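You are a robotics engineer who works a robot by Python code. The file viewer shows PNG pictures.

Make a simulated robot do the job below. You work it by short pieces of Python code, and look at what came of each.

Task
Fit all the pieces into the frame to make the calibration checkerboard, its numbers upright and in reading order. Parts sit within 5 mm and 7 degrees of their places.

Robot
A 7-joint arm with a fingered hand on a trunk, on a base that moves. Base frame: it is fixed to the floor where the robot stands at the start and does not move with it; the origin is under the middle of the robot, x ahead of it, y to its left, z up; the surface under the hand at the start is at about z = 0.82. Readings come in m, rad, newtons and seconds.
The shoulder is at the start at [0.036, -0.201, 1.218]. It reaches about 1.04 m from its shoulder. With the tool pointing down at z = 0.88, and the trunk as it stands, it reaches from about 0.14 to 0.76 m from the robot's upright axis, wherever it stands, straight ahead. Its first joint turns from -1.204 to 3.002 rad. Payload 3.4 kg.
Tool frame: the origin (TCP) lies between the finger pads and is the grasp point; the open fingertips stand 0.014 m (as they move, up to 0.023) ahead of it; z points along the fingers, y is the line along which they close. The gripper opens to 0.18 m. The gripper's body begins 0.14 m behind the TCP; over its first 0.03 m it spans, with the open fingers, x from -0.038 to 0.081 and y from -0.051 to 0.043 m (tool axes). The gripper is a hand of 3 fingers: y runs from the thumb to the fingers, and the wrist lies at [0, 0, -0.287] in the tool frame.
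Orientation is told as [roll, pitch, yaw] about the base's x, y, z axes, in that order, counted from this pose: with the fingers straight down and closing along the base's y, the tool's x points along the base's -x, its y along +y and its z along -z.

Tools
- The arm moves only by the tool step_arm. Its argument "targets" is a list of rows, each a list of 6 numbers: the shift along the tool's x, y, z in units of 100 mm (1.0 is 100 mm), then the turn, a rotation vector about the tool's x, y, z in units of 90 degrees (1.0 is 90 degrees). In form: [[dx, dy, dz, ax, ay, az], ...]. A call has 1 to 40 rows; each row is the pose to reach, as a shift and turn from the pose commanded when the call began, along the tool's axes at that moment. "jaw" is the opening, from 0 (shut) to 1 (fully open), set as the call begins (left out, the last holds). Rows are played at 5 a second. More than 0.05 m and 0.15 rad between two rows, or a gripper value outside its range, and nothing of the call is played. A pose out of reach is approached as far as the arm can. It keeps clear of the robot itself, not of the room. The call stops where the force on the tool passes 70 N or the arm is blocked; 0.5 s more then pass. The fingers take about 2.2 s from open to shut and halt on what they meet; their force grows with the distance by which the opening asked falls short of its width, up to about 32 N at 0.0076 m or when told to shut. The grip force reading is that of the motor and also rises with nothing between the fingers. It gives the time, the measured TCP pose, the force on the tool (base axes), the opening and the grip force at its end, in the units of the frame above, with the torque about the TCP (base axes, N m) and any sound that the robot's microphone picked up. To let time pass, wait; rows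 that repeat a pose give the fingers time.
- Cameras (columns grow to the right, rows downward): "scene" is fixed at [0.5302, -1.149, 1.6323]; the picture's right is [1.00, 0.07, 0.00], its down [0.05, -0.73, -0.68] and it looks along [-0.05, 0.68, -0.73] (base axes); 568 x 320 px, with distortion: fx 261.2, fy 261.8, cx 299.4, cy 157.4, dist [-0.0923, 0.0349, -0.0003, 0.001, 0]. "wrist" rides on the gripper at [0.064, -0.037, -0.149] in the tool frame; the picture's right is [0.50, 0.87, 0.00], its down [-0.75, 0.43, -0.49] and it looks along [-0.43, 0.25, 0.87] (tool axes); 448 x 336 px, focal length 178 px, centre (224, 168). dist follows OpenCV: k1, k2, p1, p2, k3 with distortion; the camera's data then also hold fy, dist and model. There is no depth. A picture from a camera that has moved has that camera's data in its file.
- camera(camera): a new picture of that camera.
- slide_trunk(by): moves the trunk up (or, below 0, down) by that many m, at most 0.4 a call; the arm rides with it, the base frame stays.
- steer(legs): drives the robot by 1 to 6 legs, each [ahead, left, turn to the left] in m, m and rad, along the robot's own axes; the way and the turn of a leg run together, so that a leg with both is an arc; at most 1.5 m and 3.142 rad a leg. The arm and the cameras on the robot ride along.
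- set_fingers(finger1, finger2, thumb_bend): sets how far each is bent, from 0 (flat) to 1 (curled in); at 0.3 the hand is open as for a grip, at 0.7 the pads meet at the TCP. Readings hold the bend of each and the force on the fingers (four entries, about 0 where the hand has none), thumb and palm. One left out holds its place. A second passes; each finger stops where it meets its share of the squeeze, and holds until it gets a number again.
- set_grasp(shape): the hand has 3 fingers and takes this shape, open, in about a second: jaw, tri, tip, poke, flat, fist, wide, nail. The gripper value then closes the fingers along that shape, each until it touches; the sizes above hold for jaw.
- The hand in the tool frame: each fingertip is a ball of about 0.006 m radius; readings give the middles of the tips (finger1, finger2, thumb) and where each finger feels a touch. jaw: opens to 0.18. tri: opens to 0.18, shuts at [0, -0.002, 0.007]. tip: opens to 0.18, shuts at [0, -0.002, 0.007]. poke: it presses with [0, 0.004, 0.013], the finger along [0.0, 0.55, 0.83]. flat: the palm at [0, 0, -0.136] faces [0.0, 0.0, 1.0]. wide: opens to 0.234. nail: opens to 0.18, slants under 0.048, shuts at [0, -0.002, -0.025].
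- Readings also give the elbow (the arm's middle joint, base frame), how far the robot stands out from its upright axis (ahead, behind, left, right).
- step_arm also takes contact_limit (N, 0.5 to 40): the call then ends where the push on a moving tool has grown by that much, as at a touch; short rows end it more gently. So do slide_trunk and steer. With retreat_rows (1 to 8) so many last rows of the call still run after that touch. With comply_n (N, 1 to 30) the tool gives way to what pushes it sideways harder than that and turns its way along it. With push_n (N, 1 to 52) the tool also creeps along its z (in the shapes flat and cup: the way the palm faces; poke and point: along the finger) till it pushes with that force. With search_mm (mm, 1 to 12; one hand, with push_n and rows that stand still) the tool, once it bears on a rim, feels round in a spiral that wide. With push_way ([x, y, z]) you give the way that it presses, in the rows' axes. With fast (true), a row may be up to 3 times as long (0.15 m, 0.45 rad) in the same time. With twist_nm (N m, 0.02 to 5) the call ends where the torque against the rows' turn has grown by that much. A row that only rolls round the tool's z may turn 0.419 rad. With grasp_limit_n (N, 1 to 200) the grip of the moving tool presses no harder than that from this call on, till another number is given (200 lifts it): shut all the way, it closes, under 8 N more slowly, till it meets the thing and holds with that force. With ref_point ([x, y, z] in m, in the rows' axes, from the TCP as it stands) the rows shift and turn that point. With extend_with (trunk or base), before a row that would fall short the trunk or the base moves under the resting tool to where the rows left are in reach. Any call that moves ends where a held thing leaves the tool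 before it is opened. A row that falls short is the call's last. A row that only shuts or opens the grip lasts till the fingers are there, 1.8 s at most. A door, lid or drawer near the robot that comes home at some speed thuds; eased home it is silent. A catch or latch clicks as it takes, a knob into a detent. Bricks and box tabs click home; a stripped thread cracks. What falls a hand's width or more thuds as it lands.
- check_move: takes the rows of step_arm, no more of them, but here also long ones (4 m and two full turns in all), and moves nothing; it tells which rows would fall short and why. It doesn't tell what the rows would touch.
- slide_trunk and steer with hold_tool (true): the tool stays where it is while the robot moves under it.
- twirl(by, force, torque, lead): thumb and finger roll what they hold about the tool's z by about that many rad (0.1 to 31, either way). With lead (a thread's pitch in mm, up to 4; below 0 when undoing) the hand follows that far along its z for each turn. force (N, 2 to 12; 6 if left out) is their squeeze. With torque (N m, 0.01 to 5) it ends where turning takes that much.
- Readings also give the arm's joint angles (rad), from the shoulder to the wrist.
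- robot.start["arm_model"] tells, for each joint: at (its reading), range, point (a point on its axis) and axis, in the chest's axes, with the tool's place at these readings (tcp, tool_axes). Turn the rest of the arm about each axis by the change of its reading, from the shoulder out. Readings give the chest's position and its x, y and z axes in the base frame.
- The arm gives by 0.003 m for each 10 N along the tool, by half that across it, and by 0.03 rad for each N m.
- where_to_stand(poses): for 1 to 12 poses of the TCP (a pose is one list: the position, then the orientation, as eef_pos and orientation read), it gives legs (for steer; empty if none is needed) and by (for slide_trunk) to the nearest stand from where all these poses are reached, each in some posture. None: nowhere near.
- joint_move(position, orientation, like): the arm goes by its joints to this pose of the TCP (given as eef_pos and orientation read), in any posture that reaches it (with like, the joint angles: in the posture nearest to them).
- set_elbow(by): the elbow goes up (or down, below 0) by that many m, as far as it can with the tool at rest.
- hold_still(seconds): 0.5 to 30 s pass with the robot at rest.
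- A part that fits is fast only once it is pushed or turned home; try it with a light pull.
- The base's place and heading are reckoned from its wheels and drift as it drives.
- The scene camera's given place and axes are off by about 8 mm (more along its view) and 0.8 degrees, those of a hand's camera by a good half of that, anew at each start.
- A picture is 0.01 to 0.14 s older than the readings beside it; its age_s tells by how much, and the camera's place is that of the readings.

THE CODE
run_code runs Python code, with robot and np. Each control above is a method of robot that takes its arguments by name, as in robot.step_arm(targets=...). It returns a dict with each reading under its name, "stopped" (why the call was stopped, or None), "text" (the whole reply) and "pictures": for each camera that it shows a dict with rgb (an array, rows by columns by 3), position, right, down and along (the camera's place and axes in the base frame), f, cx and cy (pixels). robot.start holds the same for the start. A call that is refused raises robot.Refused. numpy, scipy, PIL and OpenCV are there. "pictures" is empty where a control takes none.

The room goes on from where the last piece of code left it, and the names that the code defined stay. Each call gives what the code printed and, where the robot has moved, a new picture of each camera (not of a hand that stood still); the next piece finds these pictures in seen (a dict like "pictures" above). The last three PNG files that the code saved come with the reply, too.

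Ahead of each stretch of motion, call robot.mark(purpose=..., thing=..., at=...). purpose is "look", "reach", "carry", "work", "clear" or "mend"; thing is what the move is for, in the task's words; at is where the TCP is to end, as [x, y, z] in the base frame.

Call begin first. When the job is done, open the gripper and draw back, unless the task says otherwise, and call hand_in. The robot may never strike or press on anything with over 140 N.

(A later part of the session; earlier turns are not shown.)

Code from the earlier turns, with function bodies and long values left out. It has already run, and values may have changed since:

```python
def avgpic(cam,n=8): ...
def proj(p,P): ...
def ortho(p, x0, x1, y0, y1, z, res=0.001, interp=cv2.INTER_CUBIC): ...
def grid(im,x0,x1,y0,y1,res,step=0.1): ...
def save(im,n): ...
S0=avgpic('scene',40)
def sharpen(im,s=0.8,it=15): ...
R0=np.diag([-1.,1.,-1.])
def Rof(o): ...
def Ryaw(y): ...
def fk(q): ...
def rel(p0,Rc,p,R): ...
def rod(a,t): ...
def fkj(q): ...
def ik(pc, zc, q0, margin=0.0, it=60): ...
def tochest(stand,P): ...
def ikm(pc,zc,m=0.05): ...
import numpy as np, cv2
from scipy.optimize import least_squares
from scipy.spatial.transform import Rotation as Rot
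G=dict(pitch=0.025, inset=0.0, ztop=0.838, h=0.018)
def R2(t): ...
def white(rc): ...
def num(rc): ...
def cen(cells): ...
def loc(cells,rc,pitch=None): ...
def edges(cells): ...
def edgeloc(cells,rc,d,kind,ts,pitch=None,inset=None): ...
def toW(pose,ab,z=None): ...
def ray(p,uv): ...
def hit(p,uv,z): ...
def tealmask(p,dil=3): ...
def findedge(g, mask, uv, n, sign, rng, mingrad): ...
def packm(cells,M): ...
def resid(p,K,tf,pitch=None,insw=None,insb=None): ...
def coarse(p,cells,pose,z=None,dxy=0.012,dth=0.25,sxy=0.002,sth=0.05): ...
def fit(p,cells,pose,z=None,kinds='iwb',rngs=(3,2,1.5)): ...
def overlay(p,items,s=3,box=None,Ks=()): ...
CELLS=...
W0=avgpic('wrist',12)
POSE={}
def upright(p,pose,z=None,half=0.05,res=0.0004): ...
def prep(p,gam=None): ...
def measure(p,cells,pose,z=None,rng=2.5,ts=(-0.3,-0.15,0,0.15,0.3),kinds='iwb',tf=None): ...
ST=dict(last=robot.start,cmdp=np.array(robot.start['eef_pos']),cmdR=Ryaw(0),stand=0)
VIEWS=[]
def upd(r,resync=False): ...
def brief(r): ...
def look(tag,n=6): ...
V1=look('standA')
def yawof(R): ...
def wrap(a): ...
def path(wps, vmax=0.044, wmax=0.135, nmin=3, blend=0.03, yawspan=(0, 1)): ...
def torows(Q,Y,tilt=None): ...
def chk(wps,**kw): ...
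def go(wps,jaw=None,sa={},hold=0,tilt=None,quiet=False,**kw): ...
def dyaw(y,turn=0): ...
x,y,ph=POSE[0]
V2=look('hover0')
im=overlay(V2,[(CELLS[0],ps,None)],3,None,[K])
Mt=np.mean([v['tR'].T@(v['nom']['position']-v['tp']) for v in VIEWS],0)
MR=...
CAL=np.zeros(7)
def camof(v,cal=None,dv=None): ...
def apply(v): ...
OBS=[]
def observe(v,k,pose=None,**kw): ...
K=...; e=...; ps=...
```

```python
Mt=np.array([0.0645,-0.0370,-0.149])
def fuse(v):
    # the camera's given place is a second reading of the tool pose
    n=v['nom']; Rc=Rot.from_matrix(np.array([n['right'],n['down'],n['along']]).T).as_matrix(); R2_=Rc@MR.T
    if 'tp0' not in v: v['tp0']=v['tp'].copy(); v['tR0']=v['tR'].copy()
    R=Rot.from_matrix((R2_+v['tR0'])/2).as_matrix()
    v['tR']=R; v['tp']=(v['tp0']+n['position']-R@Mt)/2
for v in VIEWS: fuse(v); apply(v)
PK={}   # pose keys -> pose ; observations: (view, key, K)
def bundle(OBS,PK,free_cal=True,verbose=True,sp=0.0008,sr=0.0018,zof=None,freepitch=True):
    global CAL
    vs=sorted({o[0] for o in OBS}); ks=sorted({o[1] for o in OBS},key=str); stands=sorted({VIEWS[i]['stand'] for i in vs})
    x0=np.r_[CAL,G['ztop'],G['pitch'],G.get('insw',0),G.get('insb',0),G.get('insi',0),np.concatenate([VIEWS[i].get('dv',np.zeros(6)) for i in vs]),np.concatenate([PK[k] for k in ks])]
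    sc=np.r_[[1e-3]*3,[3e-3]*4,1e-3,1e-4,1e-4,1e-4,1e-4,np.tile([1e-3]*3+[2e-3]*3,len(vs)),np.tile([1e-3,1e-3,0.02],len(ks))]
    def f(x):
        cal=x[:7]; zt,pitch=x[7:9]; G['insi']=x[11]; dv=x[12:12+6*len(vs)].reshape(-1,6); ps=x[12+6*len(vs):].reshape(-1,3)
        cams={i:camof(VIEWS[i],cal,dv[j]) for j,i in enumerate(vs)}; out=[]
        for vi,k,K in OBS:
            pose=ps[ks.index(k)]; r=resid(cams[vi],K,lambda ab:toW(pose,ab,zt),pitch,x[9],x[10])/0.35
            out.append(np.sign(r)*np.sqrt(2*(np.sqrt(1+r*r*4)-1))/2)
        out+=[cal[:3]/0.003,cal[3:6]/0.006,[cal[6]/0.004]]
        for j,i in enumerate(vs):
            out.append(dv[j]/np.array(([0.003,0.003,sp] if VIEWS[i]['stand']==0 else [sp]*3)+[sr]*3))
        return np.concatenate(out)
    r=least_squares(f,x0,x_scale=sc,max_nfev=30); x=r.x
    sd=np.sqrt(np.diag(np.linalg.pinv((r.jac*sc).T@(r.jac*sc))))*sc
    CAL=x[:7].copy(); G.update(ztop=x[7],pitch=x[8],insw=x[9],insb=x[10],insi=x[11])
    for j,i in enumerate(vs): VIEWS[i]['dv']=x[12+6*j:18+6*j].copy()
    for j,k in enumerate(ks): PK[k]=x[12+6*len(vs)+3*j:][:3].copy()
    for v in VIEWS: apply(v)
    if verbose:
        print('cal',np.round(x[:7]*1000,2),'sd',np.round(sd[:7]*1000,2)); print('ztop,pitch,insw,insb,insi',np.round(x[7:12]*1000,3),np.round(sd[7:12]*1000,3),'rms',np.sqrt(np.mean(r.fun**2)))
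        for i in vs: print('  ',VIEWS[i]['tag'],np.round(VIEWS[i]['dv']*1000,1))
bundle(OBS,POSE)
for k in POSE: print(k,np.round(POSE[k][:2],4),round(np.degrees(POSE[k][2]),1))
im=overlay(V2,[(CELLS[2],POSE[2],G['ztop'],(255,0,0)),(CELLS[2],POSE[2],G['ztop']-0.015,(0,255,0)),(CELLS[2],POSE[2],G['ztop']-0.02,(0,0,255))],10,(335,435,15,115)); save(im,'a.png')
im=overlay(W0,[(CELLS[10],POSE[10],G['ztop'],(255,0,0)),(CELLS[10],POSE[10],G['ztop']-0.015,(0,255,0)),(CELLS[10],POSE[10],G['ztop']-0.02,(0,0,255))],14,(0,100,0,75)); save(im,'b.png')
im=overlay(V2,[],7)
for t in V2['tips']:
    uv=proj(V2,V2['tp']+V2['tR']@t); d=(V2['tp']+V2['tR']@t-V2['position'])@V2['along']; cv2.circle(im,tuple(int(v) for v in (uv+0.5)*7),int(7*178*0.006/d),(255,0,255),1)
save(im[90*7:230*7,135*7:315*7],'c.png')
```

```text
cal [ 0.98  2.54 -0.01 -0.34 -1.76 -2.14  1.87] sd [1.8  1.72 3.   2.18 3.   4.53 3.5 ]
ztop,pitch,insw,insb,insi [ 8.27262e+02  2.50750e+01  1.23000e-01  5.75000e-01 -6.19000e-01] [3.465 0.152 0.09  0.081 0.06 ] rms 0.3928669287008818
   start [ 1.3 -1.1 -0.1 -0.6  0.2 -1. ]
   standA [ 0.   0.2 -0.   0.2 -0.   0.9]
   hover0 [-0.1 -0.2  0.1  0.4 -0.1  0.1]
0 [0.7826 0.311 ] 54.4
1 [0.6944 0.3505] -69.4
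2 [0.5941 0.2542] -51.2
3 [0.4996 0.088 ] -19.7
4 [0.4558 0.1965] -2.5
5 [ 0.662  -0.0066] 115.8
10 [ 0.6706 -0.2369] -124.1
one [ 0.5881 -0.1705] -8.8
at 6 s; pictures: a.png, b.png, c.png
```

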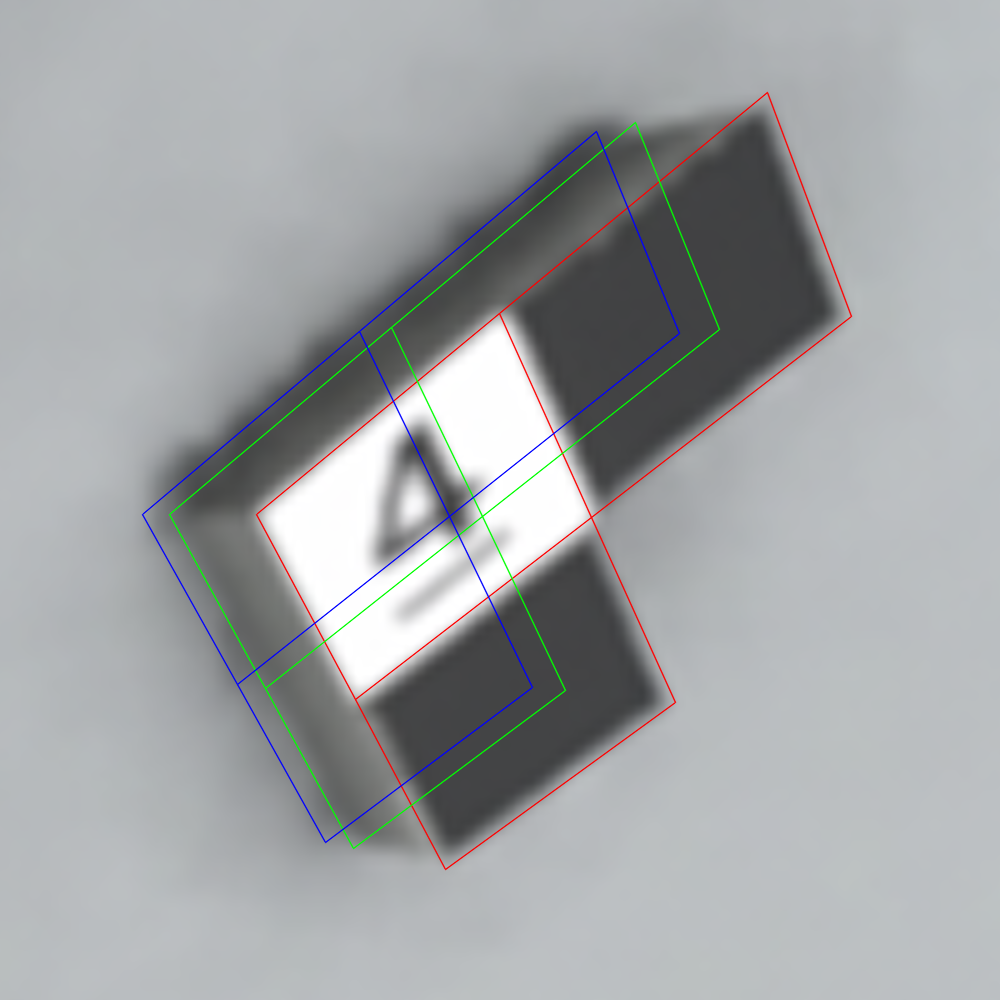

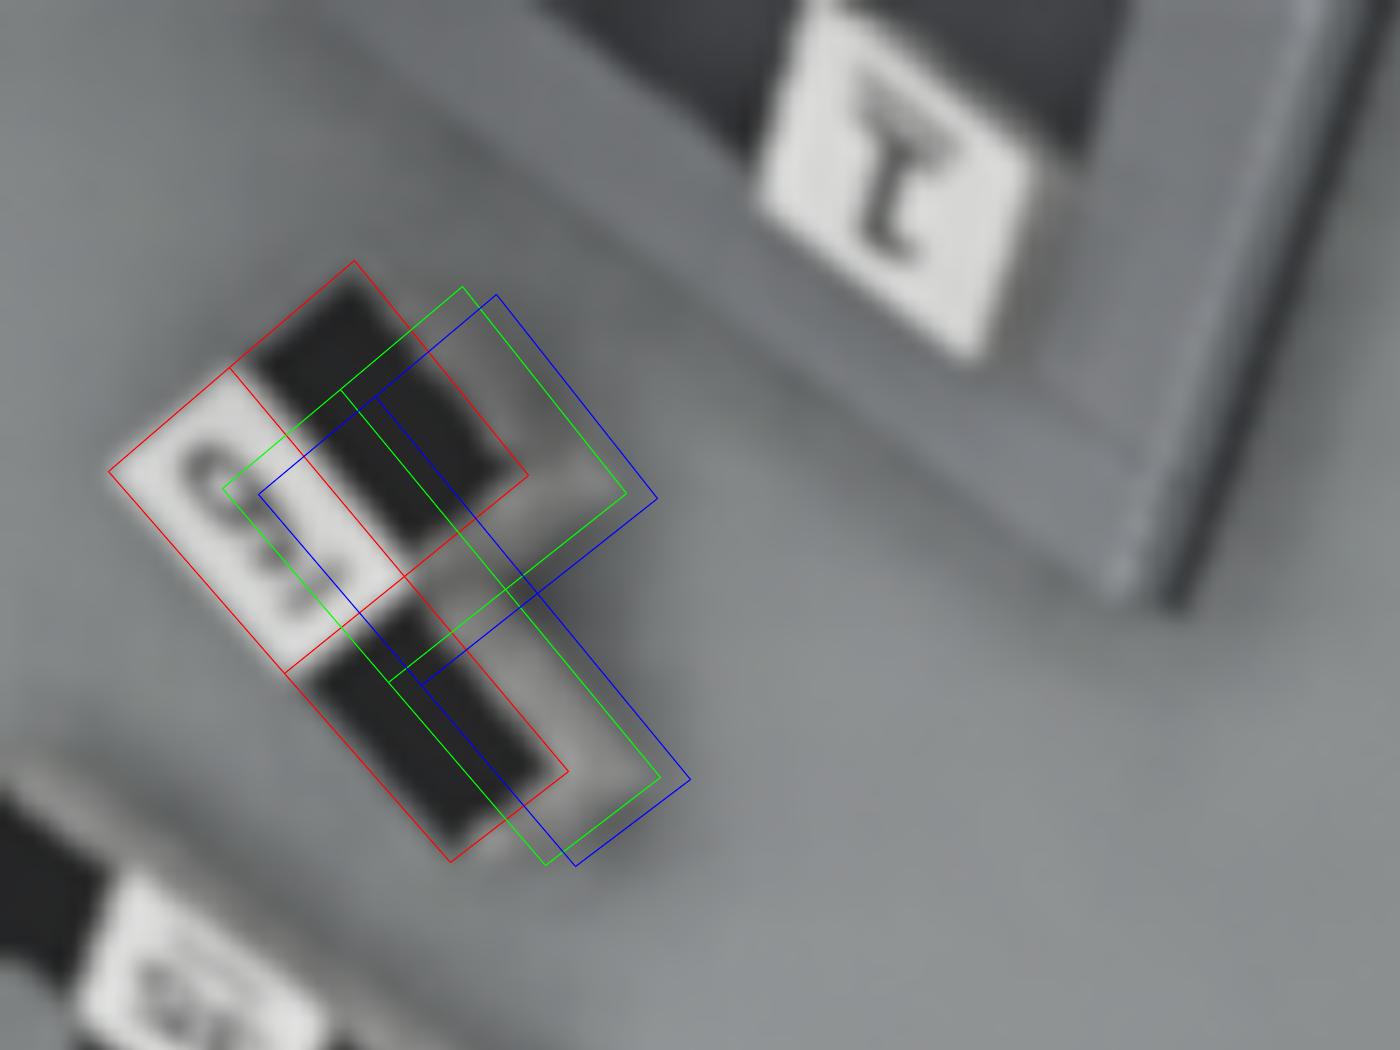

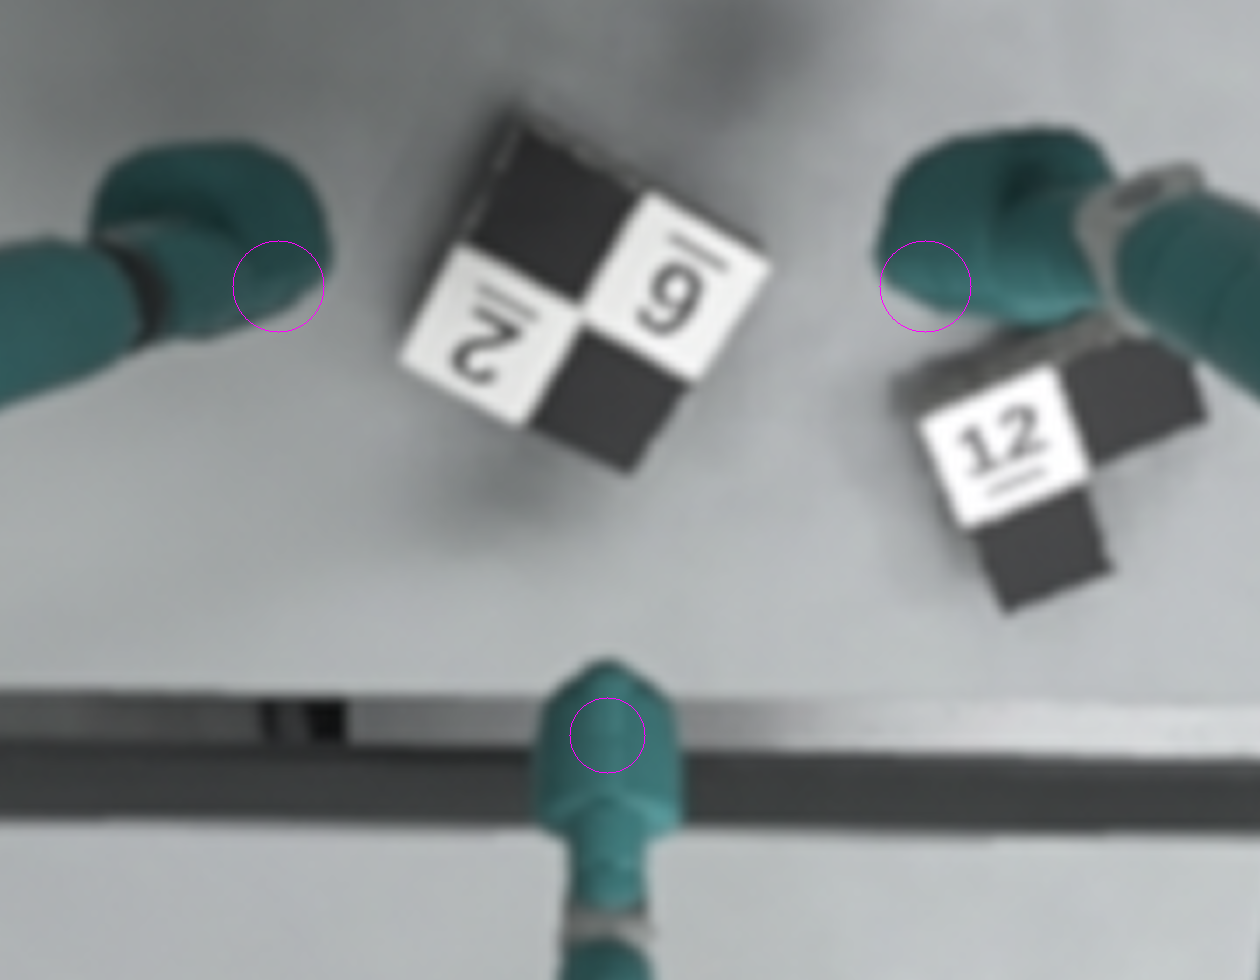

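```python
G['h']=0.015
def cur():
    # best estimate of the real tool pose (x,y,z,yaw) from the last view
    v=VIEWS[-1]; dv=v.get('dv',np.zeros(6)); return v['tp']+dv[:3], yawof(Rot.from_rotvec(dv[3:]).as_matrix()@v['tR'])
def look(tag,n=6):
    p=avgpic('wrist',n); r=ST['last']
    p['tp']=np.array(r['eef_pos']); p['tR']=Rof(r['orientation']); p['tag']=tag; p['stand']=ST['stand']; p['tips']=np.array(r['fingertips']); p['opening']=r['opening']
    p['nom']={k:np.array(p[k]) for k in ('position','right','down','along')}; p['cmdp']=ST['cmdp'].copy(); p['cmdR']=ST['cmdR'].copy(); p['read']={k:v for k,v in r.items() if k not in('pictures','text')}
    fuse(p); apply(p); VIEWS.append(p); return p
print(ST['last']['bend'],ST['cmdp'],cur())
x,y,ph=POSE[0]; t=np.array([x,y])+R2(ph)@np.array([0,-0.008]); off=ST['cmdp']-cur()[0]
tx,ty=t+off[:2]
robot.mark(purpose='reach',thing='piece with 2 and 6',at=[t[0],t[1],0.833])
r=go([(tx,ty,0.852,dyaw(ph))])
V3=look('low0')
ps,K,e,sc=observe(V3,0); print(ps,e, 'in tool',R2(cur()[1]).T@(ps[:2]-cur()[0][:2]),cur(),ST['cmdp']); OBS.append((3,0,K))
ps,K,e,sc=observe(V3,1); print(ps,e,None if K is None else len(K['uv']))
```

```text
[0.51, 0.51, 0.51] [0.7802667  0.30807656 0.895     ] (array([0.77713096, 0.31018477, 0.89673292]), np.float64(0.9474894838185918))
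t 6.9 stop None pos [0.7905, 0.3057, 0.8538] ori [0.0, -0.004, 0.948] F [-0.2, 0.5, -0.8] open 0.0839 grip 0.1
   q [1.477, 0.021, -1.517, 0.916, 1.419, -1.518, -1.623] ff [0.0, 0.1, 0.0, 0.1, 0.0, 0.0] tips [[0.0418, 0.0236, 0.0068], [-0.0418, 0.0243, 0.0074], [-0.0003, -0.0482, 0.0084]] base [0.0676, 0.2736, -0.002] chest [0.0886, 0.2691, 1.2192]
   rows 3 err mm [-1.7  1.5  1.8] yaw err -0.0007
[0.77056972 0.32297323 1.04869355] 9 in tool [0.00246813 0.02614288] (array([0.7903543 , 0.30570731, 0.85329936]), np.float64(0.9474033401112376)) [0.79220669 0.30420306 0.852     ]
[ 0.69491914  0.35091442 -1.21191053] 0.17746845844400053 41
at 7 s; pictures: scene, wrist
```

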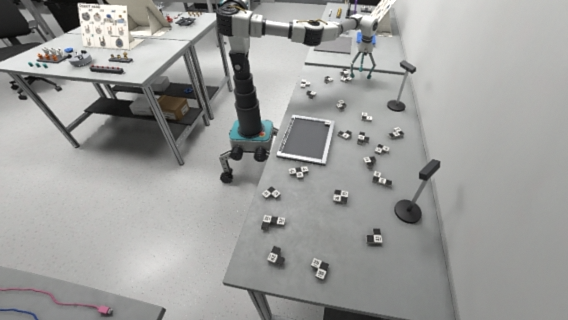

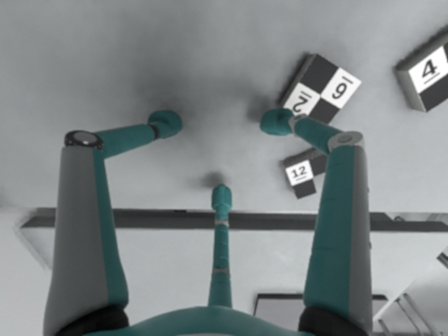

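```python
OBS.pop()
print(r['text'])
c=hit(V3,[321,94],G['ztop']); print(c)
ps,K,e,sc=observe(V3,0,(c[0],c[1],POSE[0][2]),dth=0.8); print(ps,np.degrees(ps[2]),e,sc,ps-POSE[0])
save(overlay(V3,[(CELLS[0],ps,None),(CELLS[0],POSE[0],None,(0,0,255)),(CELLS[1],POSE[1],None),(CELLS[2],POSE[2],None)],3),'a.png')
S1=avgpic('scene',10)
save(np.hstack([cv2.resize(s['rgb'][50:290,240:440],None,fx=4,fy=4,interpolation=cv2.INTER_CUBIC) for s in (S0,S1)]),'b.png')
```

```text
time_s: 6.9
eef_pos: [0.7905, 0.3057, 0.8538]
orientation: [0.0, -0.004, 0.948]
ft_force: [-0.2, 0.5, -0.8]
moment: [0.02, 0.0, 0.03]
opening: 0.0839
grip_force: 0.1
shape: jaw
bend: [0.51, 0.51, 0.51]
finger forces: [0.0, 0.1, 0.0, 0.1, 0.0, 0.0]
fingertips: [[0.0418, 0.0236, 0.0068], [-0.0418, 0.0243, 0.0074], [-0.0003, -0.0482, 0.0084]]
joint angles: [1.477, 0.021, -1.517, 0.916, 1.419, -1.518, -1.623]
elbow: [0.4831, 0.0887, 1.1639]
joints allow a turn about the tool's z of: [4.712, -1.222]
trunk travel left (down, up): [-0.325, 0.217]
robot x, y, heading: [0.0676, 0.2736, -0.002]
stands out: [0.794, 0.267, 0.259, 0.265]
chest position: [0.0886, 0.2691, 1.2192]
chest axes: [[0.9985, -0.0027, -0.0552], [0.0028, 1.0, 0.0017], [0.0552, -0.0019, 0.9985]]
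[0.69455978 0.26293278 0.82726161]
[0.69512059 0.26421518 1.02396105] 58.66864674735499 0.16709559157056061 0.438254243437901 [-0.08744912 -0.04675804  0.07526751]
at 7 s; pictures: a.png, b.png
```

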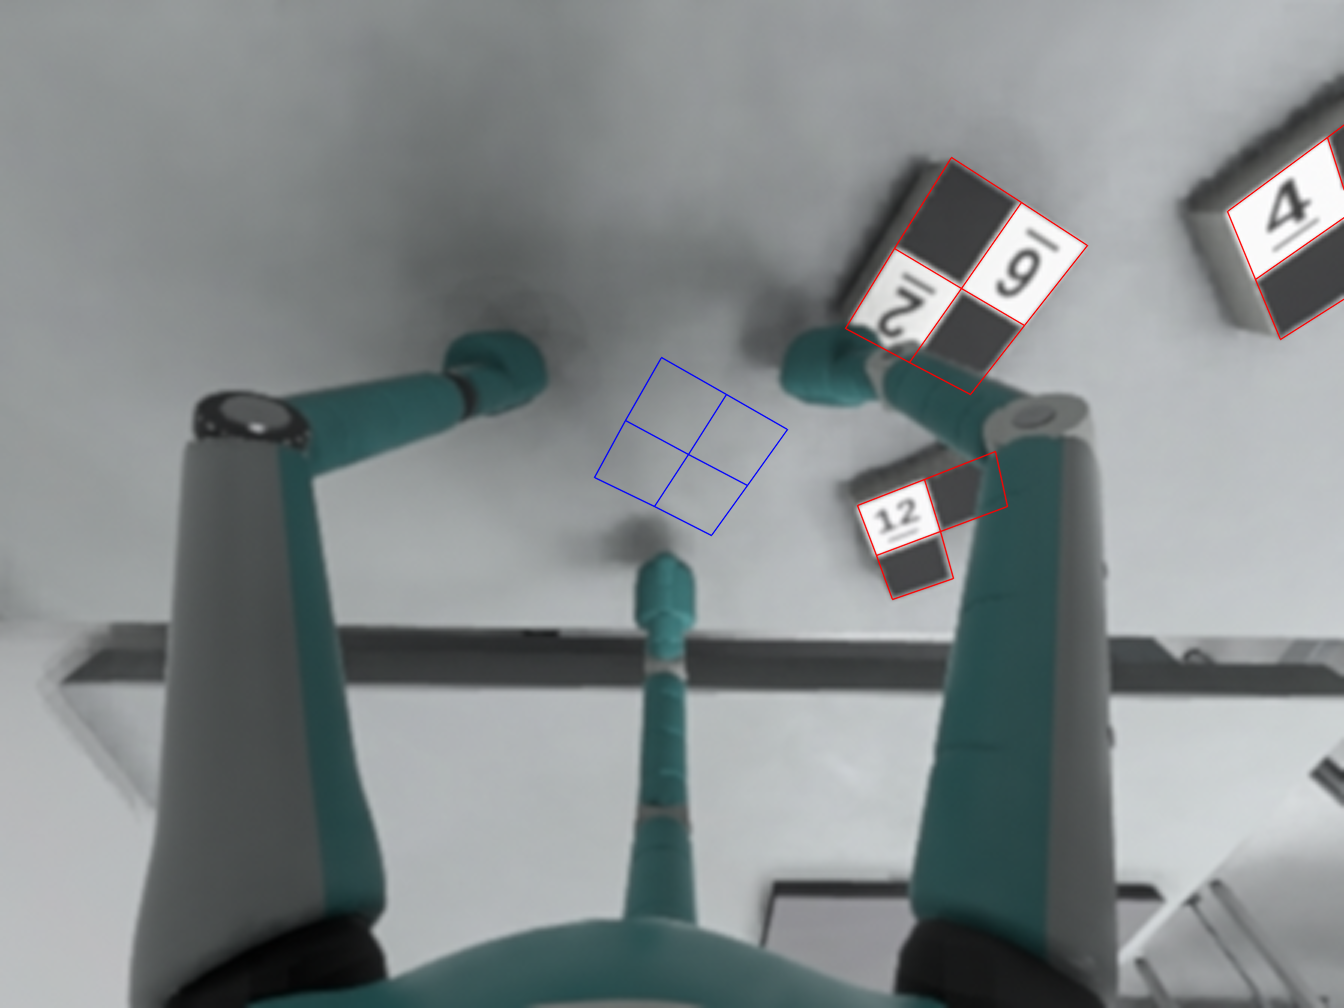

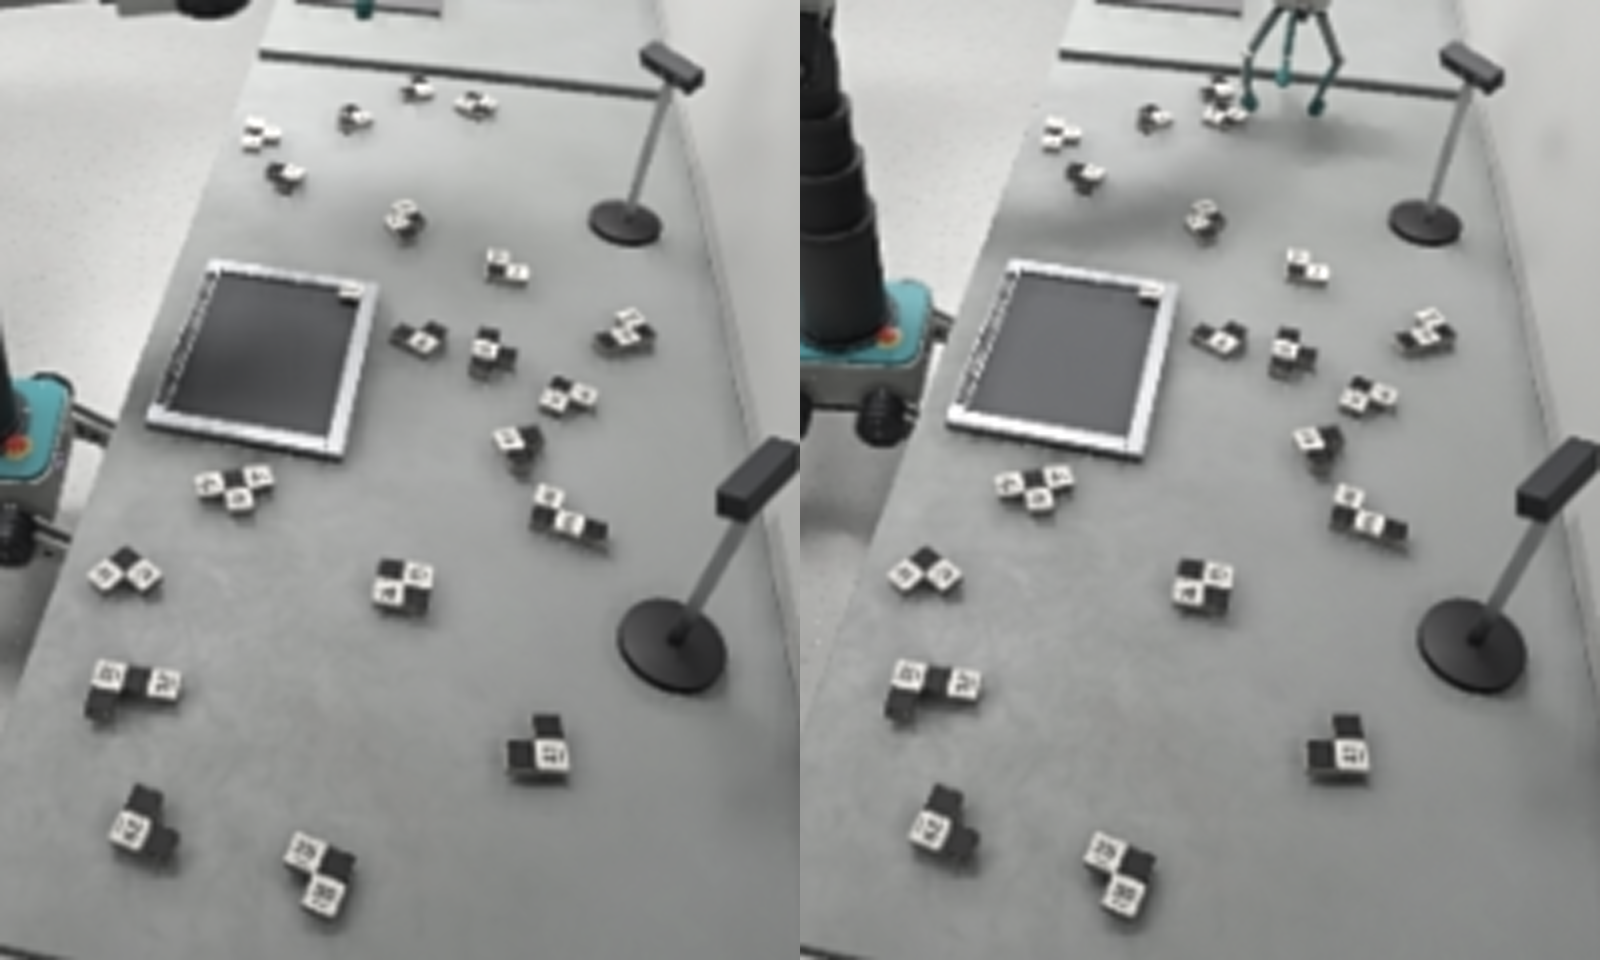

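```python
CELLS['0b']=CELLS[0]; POSE['0b']=ps.copy(); OBS.append((3,'0b',K))
for k in (1,2):
    p_,K_,e,sc=observe(V3,k,dxy=0.004,dth=0.05); OBS.append((3,k,K_)); print(k,p_,e,len(K_['uv']))
bundle(OBS,POSE)
x,y,ph=POSE['0b']; t=np.array([x,y])+R2(ph)@np.array([0,-0.008]); off=ST['cmdp']-cur()[0]
tx,ty=t+off[:2]; c=ST['cmdp']
robot.mark(purpose='mend',thing='piece with 2 and 6',at=[t[0],t[1],0.86])
r=go([(c[0],c[1],0.878),(tx,ty,0.878),(tx,ty,0.858,dyaw(ph))],jaw=0.43,vmax=0.03,blend=0.02)
V4=look('low0b')
ps,K,e,sc=observe(V4,'0b'); print(ps,e,sc,'in tool',R2(cur()[1]).T@(ps[:2]-cur()[0][:2]),cur(),ST['cmdp'])
```

```text
1 [ 0.69491914  0.35091442 -1.21191053] 0.17746845844400053 41
2 [ 0.59469271  0.25430572 -0.89249864] 0.0867065974566855 23
cal [ 0.57  2.9  -0.02  0.01 -1.1  -2.04  1.85] sd [1.66 1.63 3.   2.01 2.89 4.47 3.45]
ztop,pitch,insw,insb,insi [ 8.27547e+02  2.50470e+01  1.52000e-01  5.33000e-01 -5.65000e-01] [3.26  0.132 0.082 0.073 0.045] rms 0.3851504108139522
   start [ 1.5 -1.  -0.1 -0.7  0.  -0.9]
   standA [ 0.1  0.2  0.1  0.1 -0.1  1. ]
   hover0 [ 0.2 -0.   0.2  0.6 -0.2  0.4]
   low0 [-0.3 -0.1 -0.1 -0.3  0.4 -0.4]
t 8.7 stop None pos [0.7023, 0.2605, 0.8582] ori [0.002, 0.004, 1.022] F [0.2, 0.3, 0.3] open 0.0763 grip 0.1
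   q [1.464, 0.333, -1.531, 1.518, 1.419, -1.557, -1.412] ff [0.1, 0.0, 0.1, 0.0, 0.0, 0.0] tips [[0.0398, 0.0226, 0.007], [-0.0384, 0.022, 0.0074], [0.0002, -0.045, 0.0078]] base [0.0675, 0.2736, -0.002] chest [0.0888, 0.2673, 1.2179]
   rows 7 err mm [-1.5  1.5  0.2] yaw err -0.0013
[0.6947921  0.26418891 1.02459995] 0.10754574989449917 0.549316779485782 in tool [-0.00068837  0.00880187] (array([0.70266087, 0.26018526, 0.85790836]), np.float64(1.022082861353704)) [0.70377543 0.25898979 0.858     ]
at 9 s; pictures: scene, wrist
```

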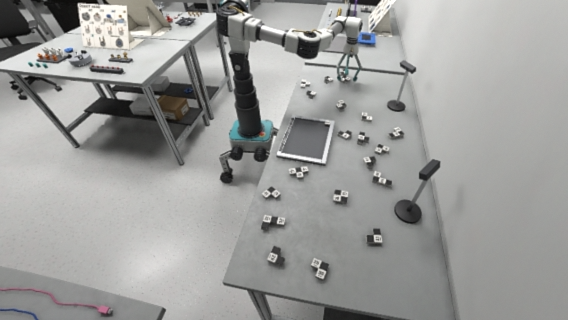

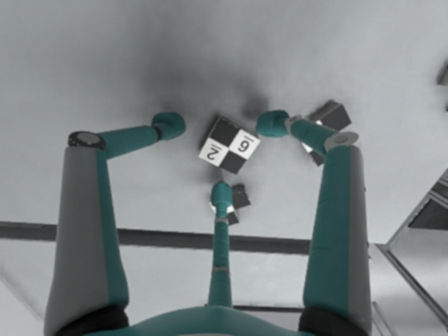

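```python
OBS.append((4,'0b',K))
c=ST['cmdp'].copy()
robot.mark(purpose='reach',thing='piece with 2 and 6',at=[c[0],c[1],0.832])
r=go([(c[0],c[1],0.822,0)],vmax=0.003,sa=dict(contact_limit=2.5))
print(r['text'])
V5=look('touch0')
ps,K,e,sc=observe(V5,'0b'); print(ps,e,sc,'in tool',R2(cur()[1]).T@(ps[:2]-cur()[0][:2]),cur(),ST['cmdp'])
save(cv2.resize(V5['rgb'][90:230,135:315],None,fx=7,fy=7,interpolation=cv2.INTER_CUBIC),'b.png')
```

```text
t 11.7 stop stopped in row 13: the force on the tool changed by as much as was asked; the commanded pose now lies on the row's line, as far along as the tool got pos [0.7018, 0.2588, 0.8343] ori [0.002, 0.002, 1.022] F [0.7, -0.2, 2.2] open 0.0766 grip 0.1
   q [1.442, 0.333, -1.56, 1.51, 1.4, -1.515, -1.414] ff [0.0, 2.0, 0.0, 0.1, 0.0, 0.0] tips [[0.0398, 0.0226, 0.007], [-0.0394, 0.0217, 0.0071], [0.0002, -0.045, 0.0078]] base [0.0675, 0.2736, -0.002] chest [0.0883, 0.2673, 1.2177]
   rows 15 err mm [-2.  -0.2 12.3] yaw err -0.0013
time_s: 11.7
eef_pos: [0.7018, 0.2588, 0.8343]
orientation: [0.002, 0.002, 1.022]
ft_force: [0.7, -0.2, 2.2]
moment: [0.06, -0.01, 0.01]
opening: 0.0766
grip_force: 0.1
shape: jaw
bend: [0.53, 0.53, 0.53]
finger forces: [0.0, 2.0, 0.0, 0.1, 0.0, 0.0]
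fingertips: [[0.0398, 0.0226, 0.007], [-0.0394, 0.0217, 0.0071], [0.0002, -0.045, 0.0078]]
touch: [-, [-0.04, 0.0223, 0.0142], -]
joint angles: [1.442, 0.333, -1.56, 1.51, 1.4, -1.515, -1.414]
elbow: [0.4742, -0.0252, 1.153]
joints allow a turn about the tool's z of: [4.712, -1.571]
trunk travel left (down, up): [-0.325, 0.218]
robot x, y, heading: [0.0675, 0.2736, -0.002]
stands out: [0.709, 0.268, 0.259, 0.367]
chest position: [0.0883, 0.2673, 1.2177]
chest axes: [[0.9984, -0.0026, -0.0558], [0.0027, 1.0, 0.0027], [0.0558, -0.0029, 0.9984]]
stopped in row 13: the force on the tool changed by as much as was asked; the commanded pose now lies on the row's line, as far along as the tool got
[0.69440255 0.26398771 1.02686248] 0.09195383175106668 0.5253853656146839 in tool [0.00088795 0.00832586] (array([0.70104291, 0.25888733, 0.83438368]), np.float64(1.0220678026107015)) [0.7018 0.2588 0.8343]
at 12 s; pictures: scene, wrist, b.png
```

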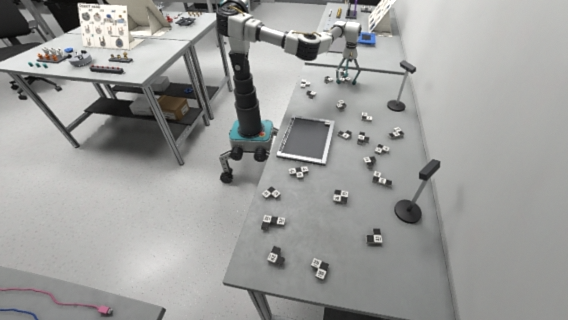

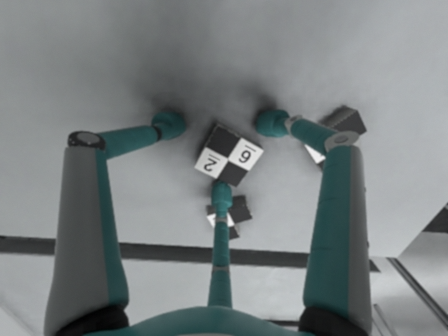

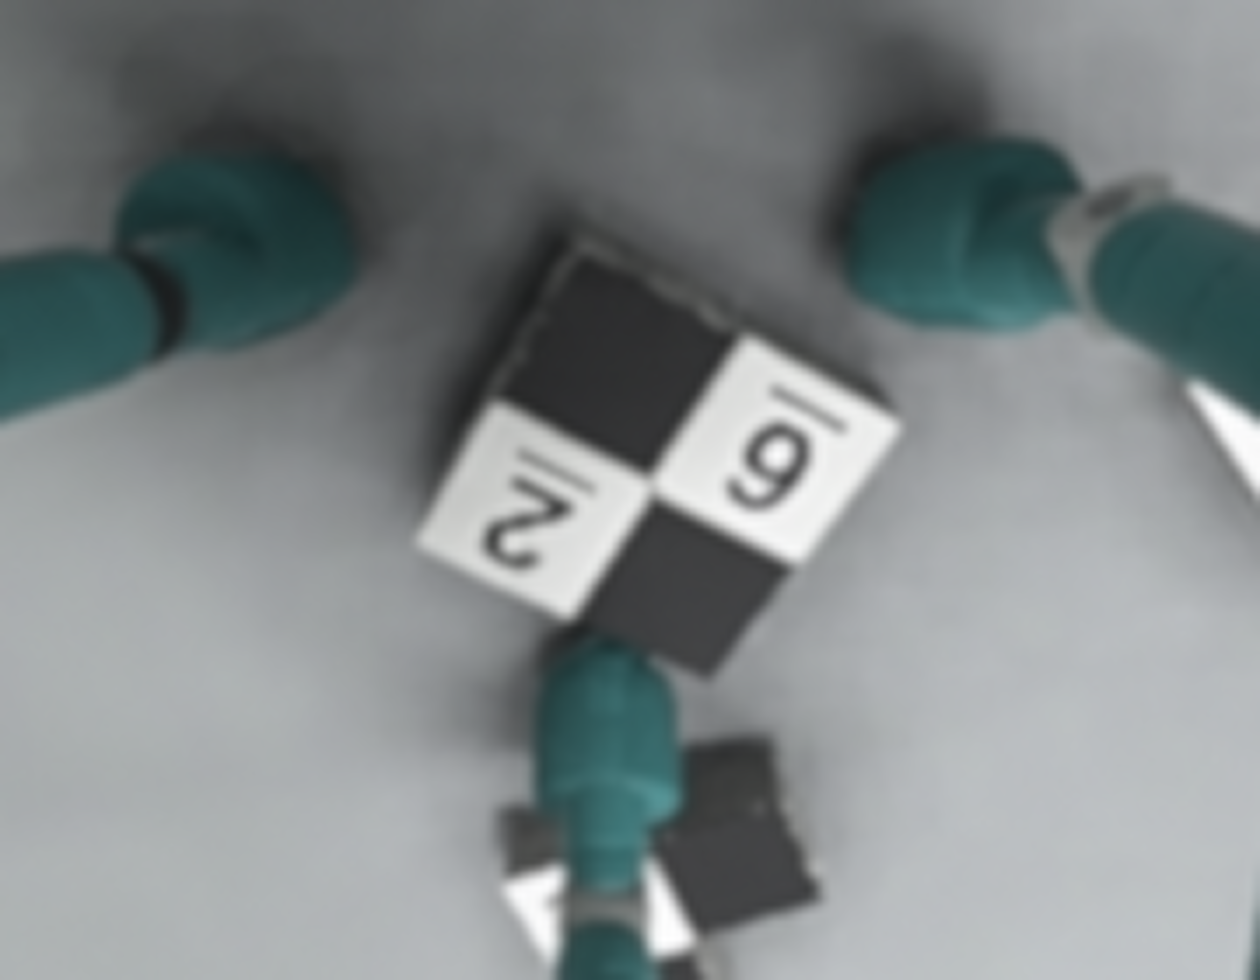

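```python
OBS.append((5,'0b',K))
def bundle(OBS,PK,verbose=True,sp=0.0008,sr=0.0018,zprior=(0.835,0.001),ZOF={}):
    global CAL
    vs=sorted({o[0] for o in OBS}); ks=sorted({o[1] for o in OBS},key=str)
    x0=np.r_[CAL,G['ztop'],G['pitch'],G.get('insw',0),G.get('insb',0),G.get('insi',0),np.concatenate([VIEWS[i].get('dv',np.zeros(6)) for i in vs]),np.concatenate([PK[k] for k in ks])]
    sc=np.r_[[1e-3]*3,[3e-3]*4,1e-3,1e-4,1e-4,1e-4,1e-4,np.tile([1e-3]*3+[2e-3]*3,len(vs)),np.tile([1e-3,1e-3,0.02],len(ks))]
    def f(x):
        cal=x[:7]; zt,pitch=x[7:9]; dv=x[12:12+6*len(vs)].reshape(-1,6); ps=x[12+6*len(vs):].reshape(-1,3)
        cams={i:camof(VIEWS[i],cal,dv[j]) for j,i in enumerate(vs)}; out=[]
        for vi,k,K in OBS:
            pose=ps[ks.index(k)]; G['insi']=x[11]; r=resid(cams[vi],K,lambda ab:toW(pose,ab,zt+ZOF.get(k,0)),pitch,x[9],x[10])/0.35
            out.append(np.sign(r)*np.sqrt(2*(np.sqrt(1+r*r*4)-1))/2)
        out+=[cal[:3]/0.005,cal[3:6]/0.006,[cal[6]/0.004],[(zt-zprior[0])/zprior[1]]]
        for j,i in enumerate(vs):
            out.append(dv[j]/np.array(([0.003,0.003,sp] if VIEWS[i]['stand']==0 else [sp]*3)+[sr]*3))
        return np.concatenate(out)
    r=least_squares(f,x0,x_scale=sc,max_nfev=30); x=r.x
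    sd=np.sqrt(np.diag(np.linalg.pinv((r.jac*sc).T@(r.jac*sc))))*sc
    CAL=x[:7].copy(); G.update(ztop=x[7],pitch=x[8],insw=x[9],insb=x[10],insi=x[11])
    for j,i in enumerate(vs): VIEWS[i]['dv']=x[12+6*j:18+6*j].copy()
    for j,k in enumerate(ks): PK[k]=x[12+6*len(vs)+3*j:][:3].copy()
    for v in VIEWS: apply(v)
    if verbose:
        print('cal',np.round(x[:7]*1000,2),'sd',np.round(sd[:7]*1000,2)); print('ztop,pitch,insw,insb,insi',np.round(x[7:12]*1000,3),np.round(sd[7:12]*1000,3),'rms',np.sqrt(np.mean(r.fun**2)))
        for i in vs: print('  ',VIEWS[i]['tag'],np.round(VIEWS[i]['dv']*1000,1))
bundle(OBS,POSE)
print('in tool',R2(cur()[1]).T@(POSE['0b'][:2]-cur()[0][:2]),cur())
def tipsover(v,s=7):
    im=overlay(v,[],s); dv=v.get('dv',np.zeros(6)); c=camof(v,None,np.zeros(6))
    for t in v['tips']:
        P=v['tp']+v['tR']@t; uv=proj(c,P); d=(P-c['position'])@c['along']; cv2.circle(im,tuple(int(q) for q in (uv+0.5)*s),int(s*178*0.007/d),(255,0,255),1)
    return im
save(tipsover(V5)[90*7:230*7,135*7:315*7],'c.png')
save(tipsover(V2)[90*7:230*7,135*7:315*7],'b.png')
```

```text
cal [ 0.58  3.23 -7.29  0.46 -1.38 -1.82  0.98] sd [1.46 1.63 1.32 2.02 2.68 3.95 3.4 ]
ztop,pitch,insw,insb,insi [ 8.34712e+02  2.50690e+01  1.64000e-01  5.32000e-01 -5.40000e-01] [0.981 0.116 0.08  0.072 0.036] rms 0.3711658553149977
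   start [ 1.3 -1.2 -0.1 -0.6 -0.  -0.9]
   standA [0.  0.2 0.  0.  0.  1. ]
   hover0 [ 0.2 -0.1  0.1  0.6 -0.2  0.5]
   low0 [-0.3 -0.3 -0.2 -0.4  0.3 -0.2]
   low0b [-0.1 -0.   0.4  0.   0.  -0. ]
   touch0 [ 0.2  0.3  0.   0.   0.  -0.3]
in tool [0.00087665 0.00859995] (array([0.70128338, 0.25920117, 0.83442549]), np.float64(1.021762259715981))
at 12 s; pictures: c.png, b.png
```

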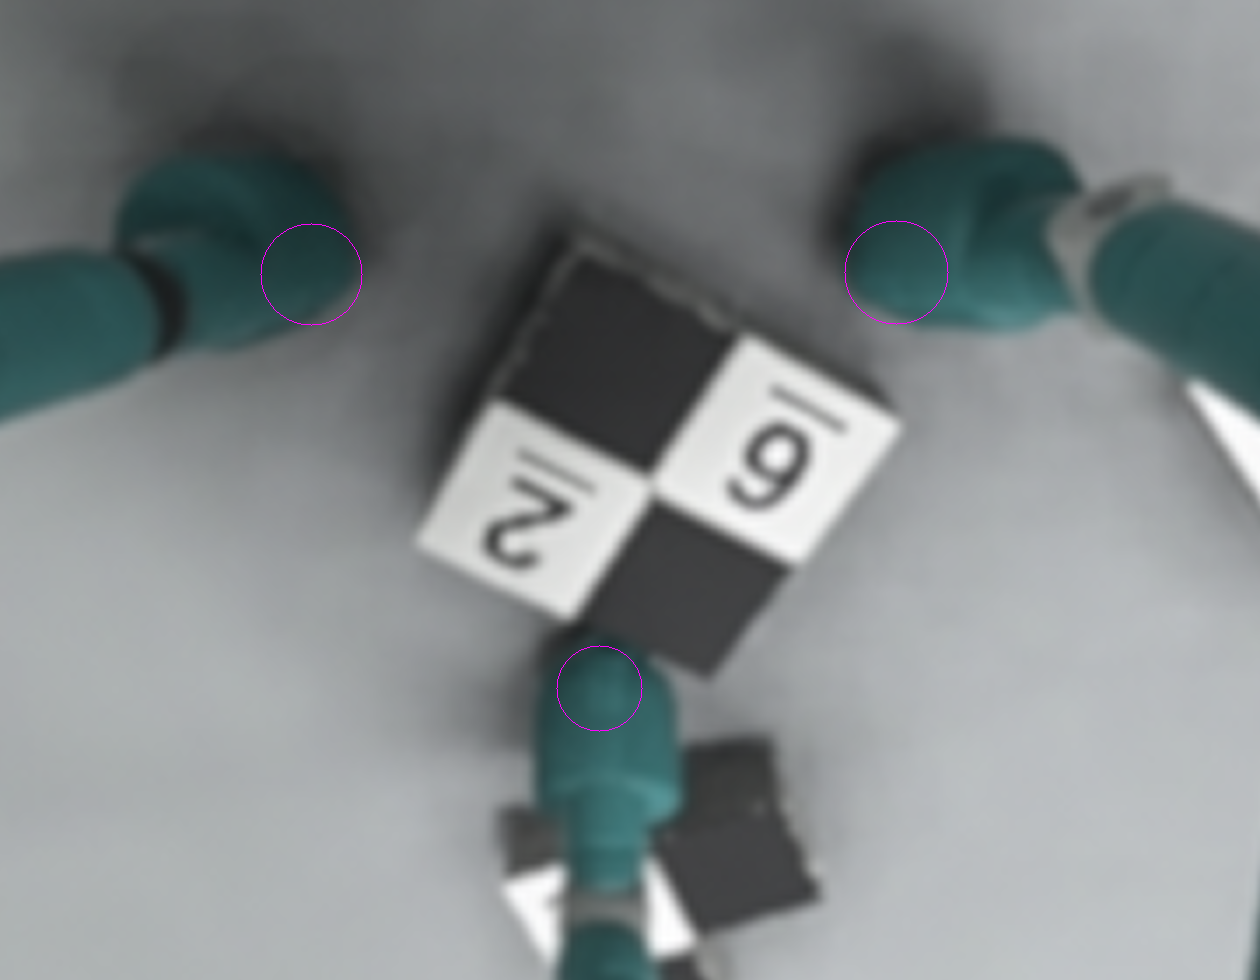

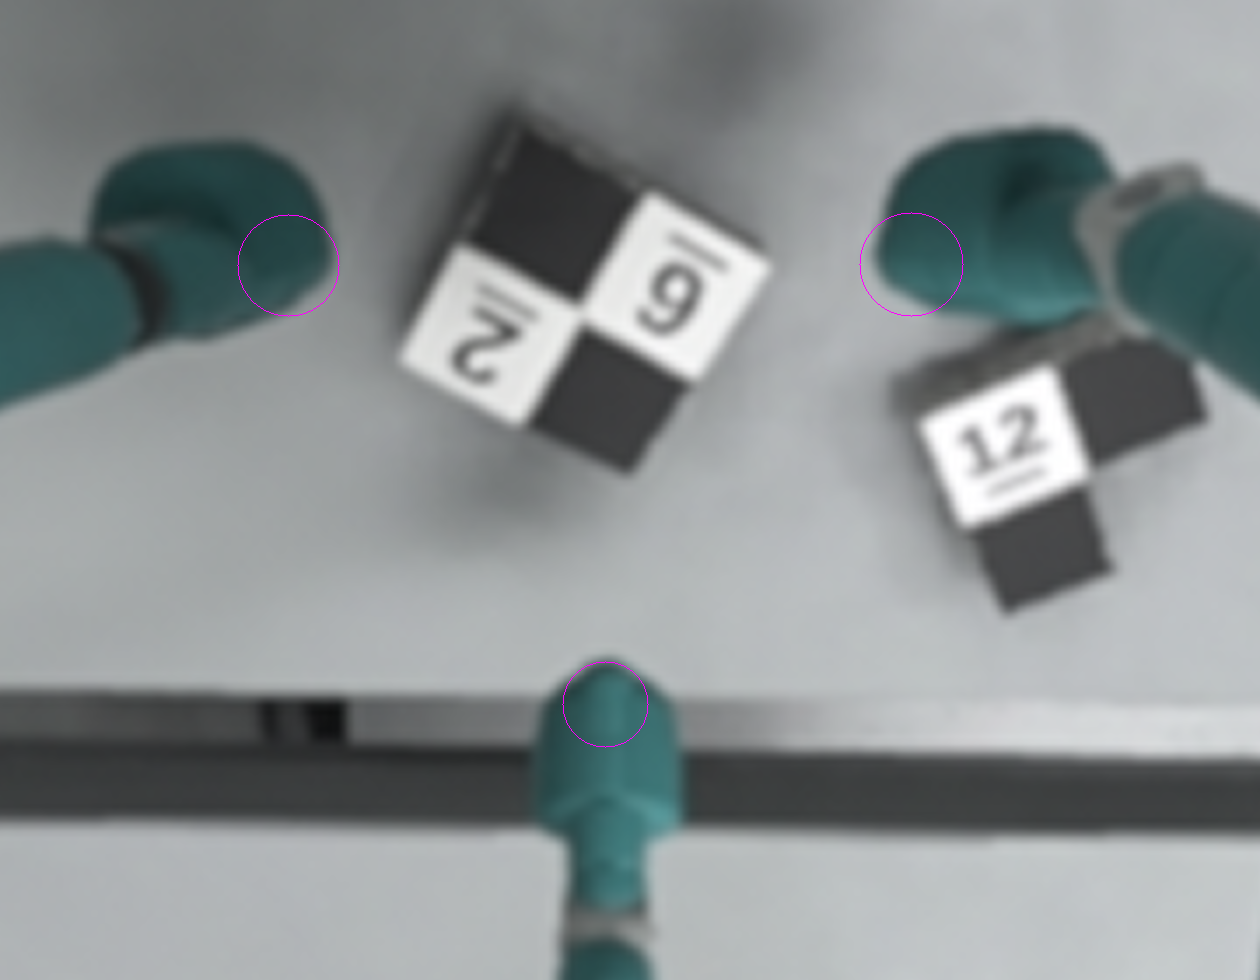

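```python
c=ST['cmdp'].copy(); d=R2(cur()[1])@np.array([0.0008,0])
robot.mark(purpose='reach',thing='piece with 2 and 6',at=[c[0],c[1],0.838])
r=go([(c[0]+d[0],c[1]+d[1],c[2]+0.004,0)],nmin=1,sa=dict(grasp_limit_n=10))
r=upd(robot.set_fingers(finger1=0.595,finger2=0.595,thumb_bend=0.635)); print(r['text'])
V6=look('grip0')
ps,K,e,sc=observe(V6,'0b'); print(ps,e,sc,'in tool',R2(cur()[1]).T@(ps[:2]-cur()[0][:2]),cur(),ST['cmdp'])
save(tipsover(V6)[90*7:230*7,135*7:315*7],'c.png')
```

```text
t 13.1 stop None pos [0.7014, 0.2597, 0.8375] ori [-0.002, -0.004, 1.022] F [0.2, 0.4, -0.8] open 0.0781 grip 0.0
   q [1.445, 0.335, -1.559, 1.517, 1.396, -1.513, -1.408] ff [0.0, 0.0, 0.1, 0.0, 0.0, 0.1] tips [[0.0398, 0.0226, 0.007], [-0.0394, 0.0222, 0.0069], [-0.0001, -0.0459, 0.0065]] base [0.0676, 0.2736, -0.002] chest [0.0887, 0.2674, 1.2177]
   rows 1 err mm [-0.8  0.2 -0.8] yaw err 0.0
time_s: 14.4
eef_pos: [0.7013, 0.2599, 0.838]
orientation: [-0.002, -0.004, 1.022]
ft_force: [0.6, 0.5, 0.6]
mean force: [0.0, -0.12, 0.54]
moment: [0.03, -0.02, -0.02]
opening: 0.0329
grip_force: 3.6
shape: fingers
bend: [0.58, 0.58, 0.63]
finger forces: [3.7, 3.8, 0.1, 0.1, 0.6, 0.0]
fingertips: [[0.0285, 0.0151, 0.0081], [-0.0291, 0.0163, 0.0083], [-0.0003, -0.0234, 0.0067]]
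touch: [[0.0245, 0.015, 0.0078], [-0.0245, 0.0156, 0.0077], [-0.0007, -0.0178, 0.0069]]
joint angles: [1.445, 0.335, -1.557, 1.517, 1.398, -1.515, -1.408]
elbow: [0.4708, -0.0281, 1.152]
trunk travel left (down, up): [-0.325, 0.218]
robot x, y, heading: [0.0676, 0.2736, -0.002]
stands out: [0.701, 0.268, 0.259, 0.368]
chest position: [0.0886, 0.2674, 1.2177]
chest axes: [[0.9984, -0.0026, -0.056], [0.0027, 1.0, 0.0026], [0.056, -0.0028, 0.9984]]
[0.69555804 0.26271586 1.0406309 ] 0.11303161108269735 0.415591752668645 in tool [-0.00103959  0.00629926] (array([0.70147579, 0.26031966, 0.83783308]), np.float64(1.0224987461955395)) [0.70221749 0.25948242 0.8383    ]
at 14 s; pictures: scene, wrist, c.png
```

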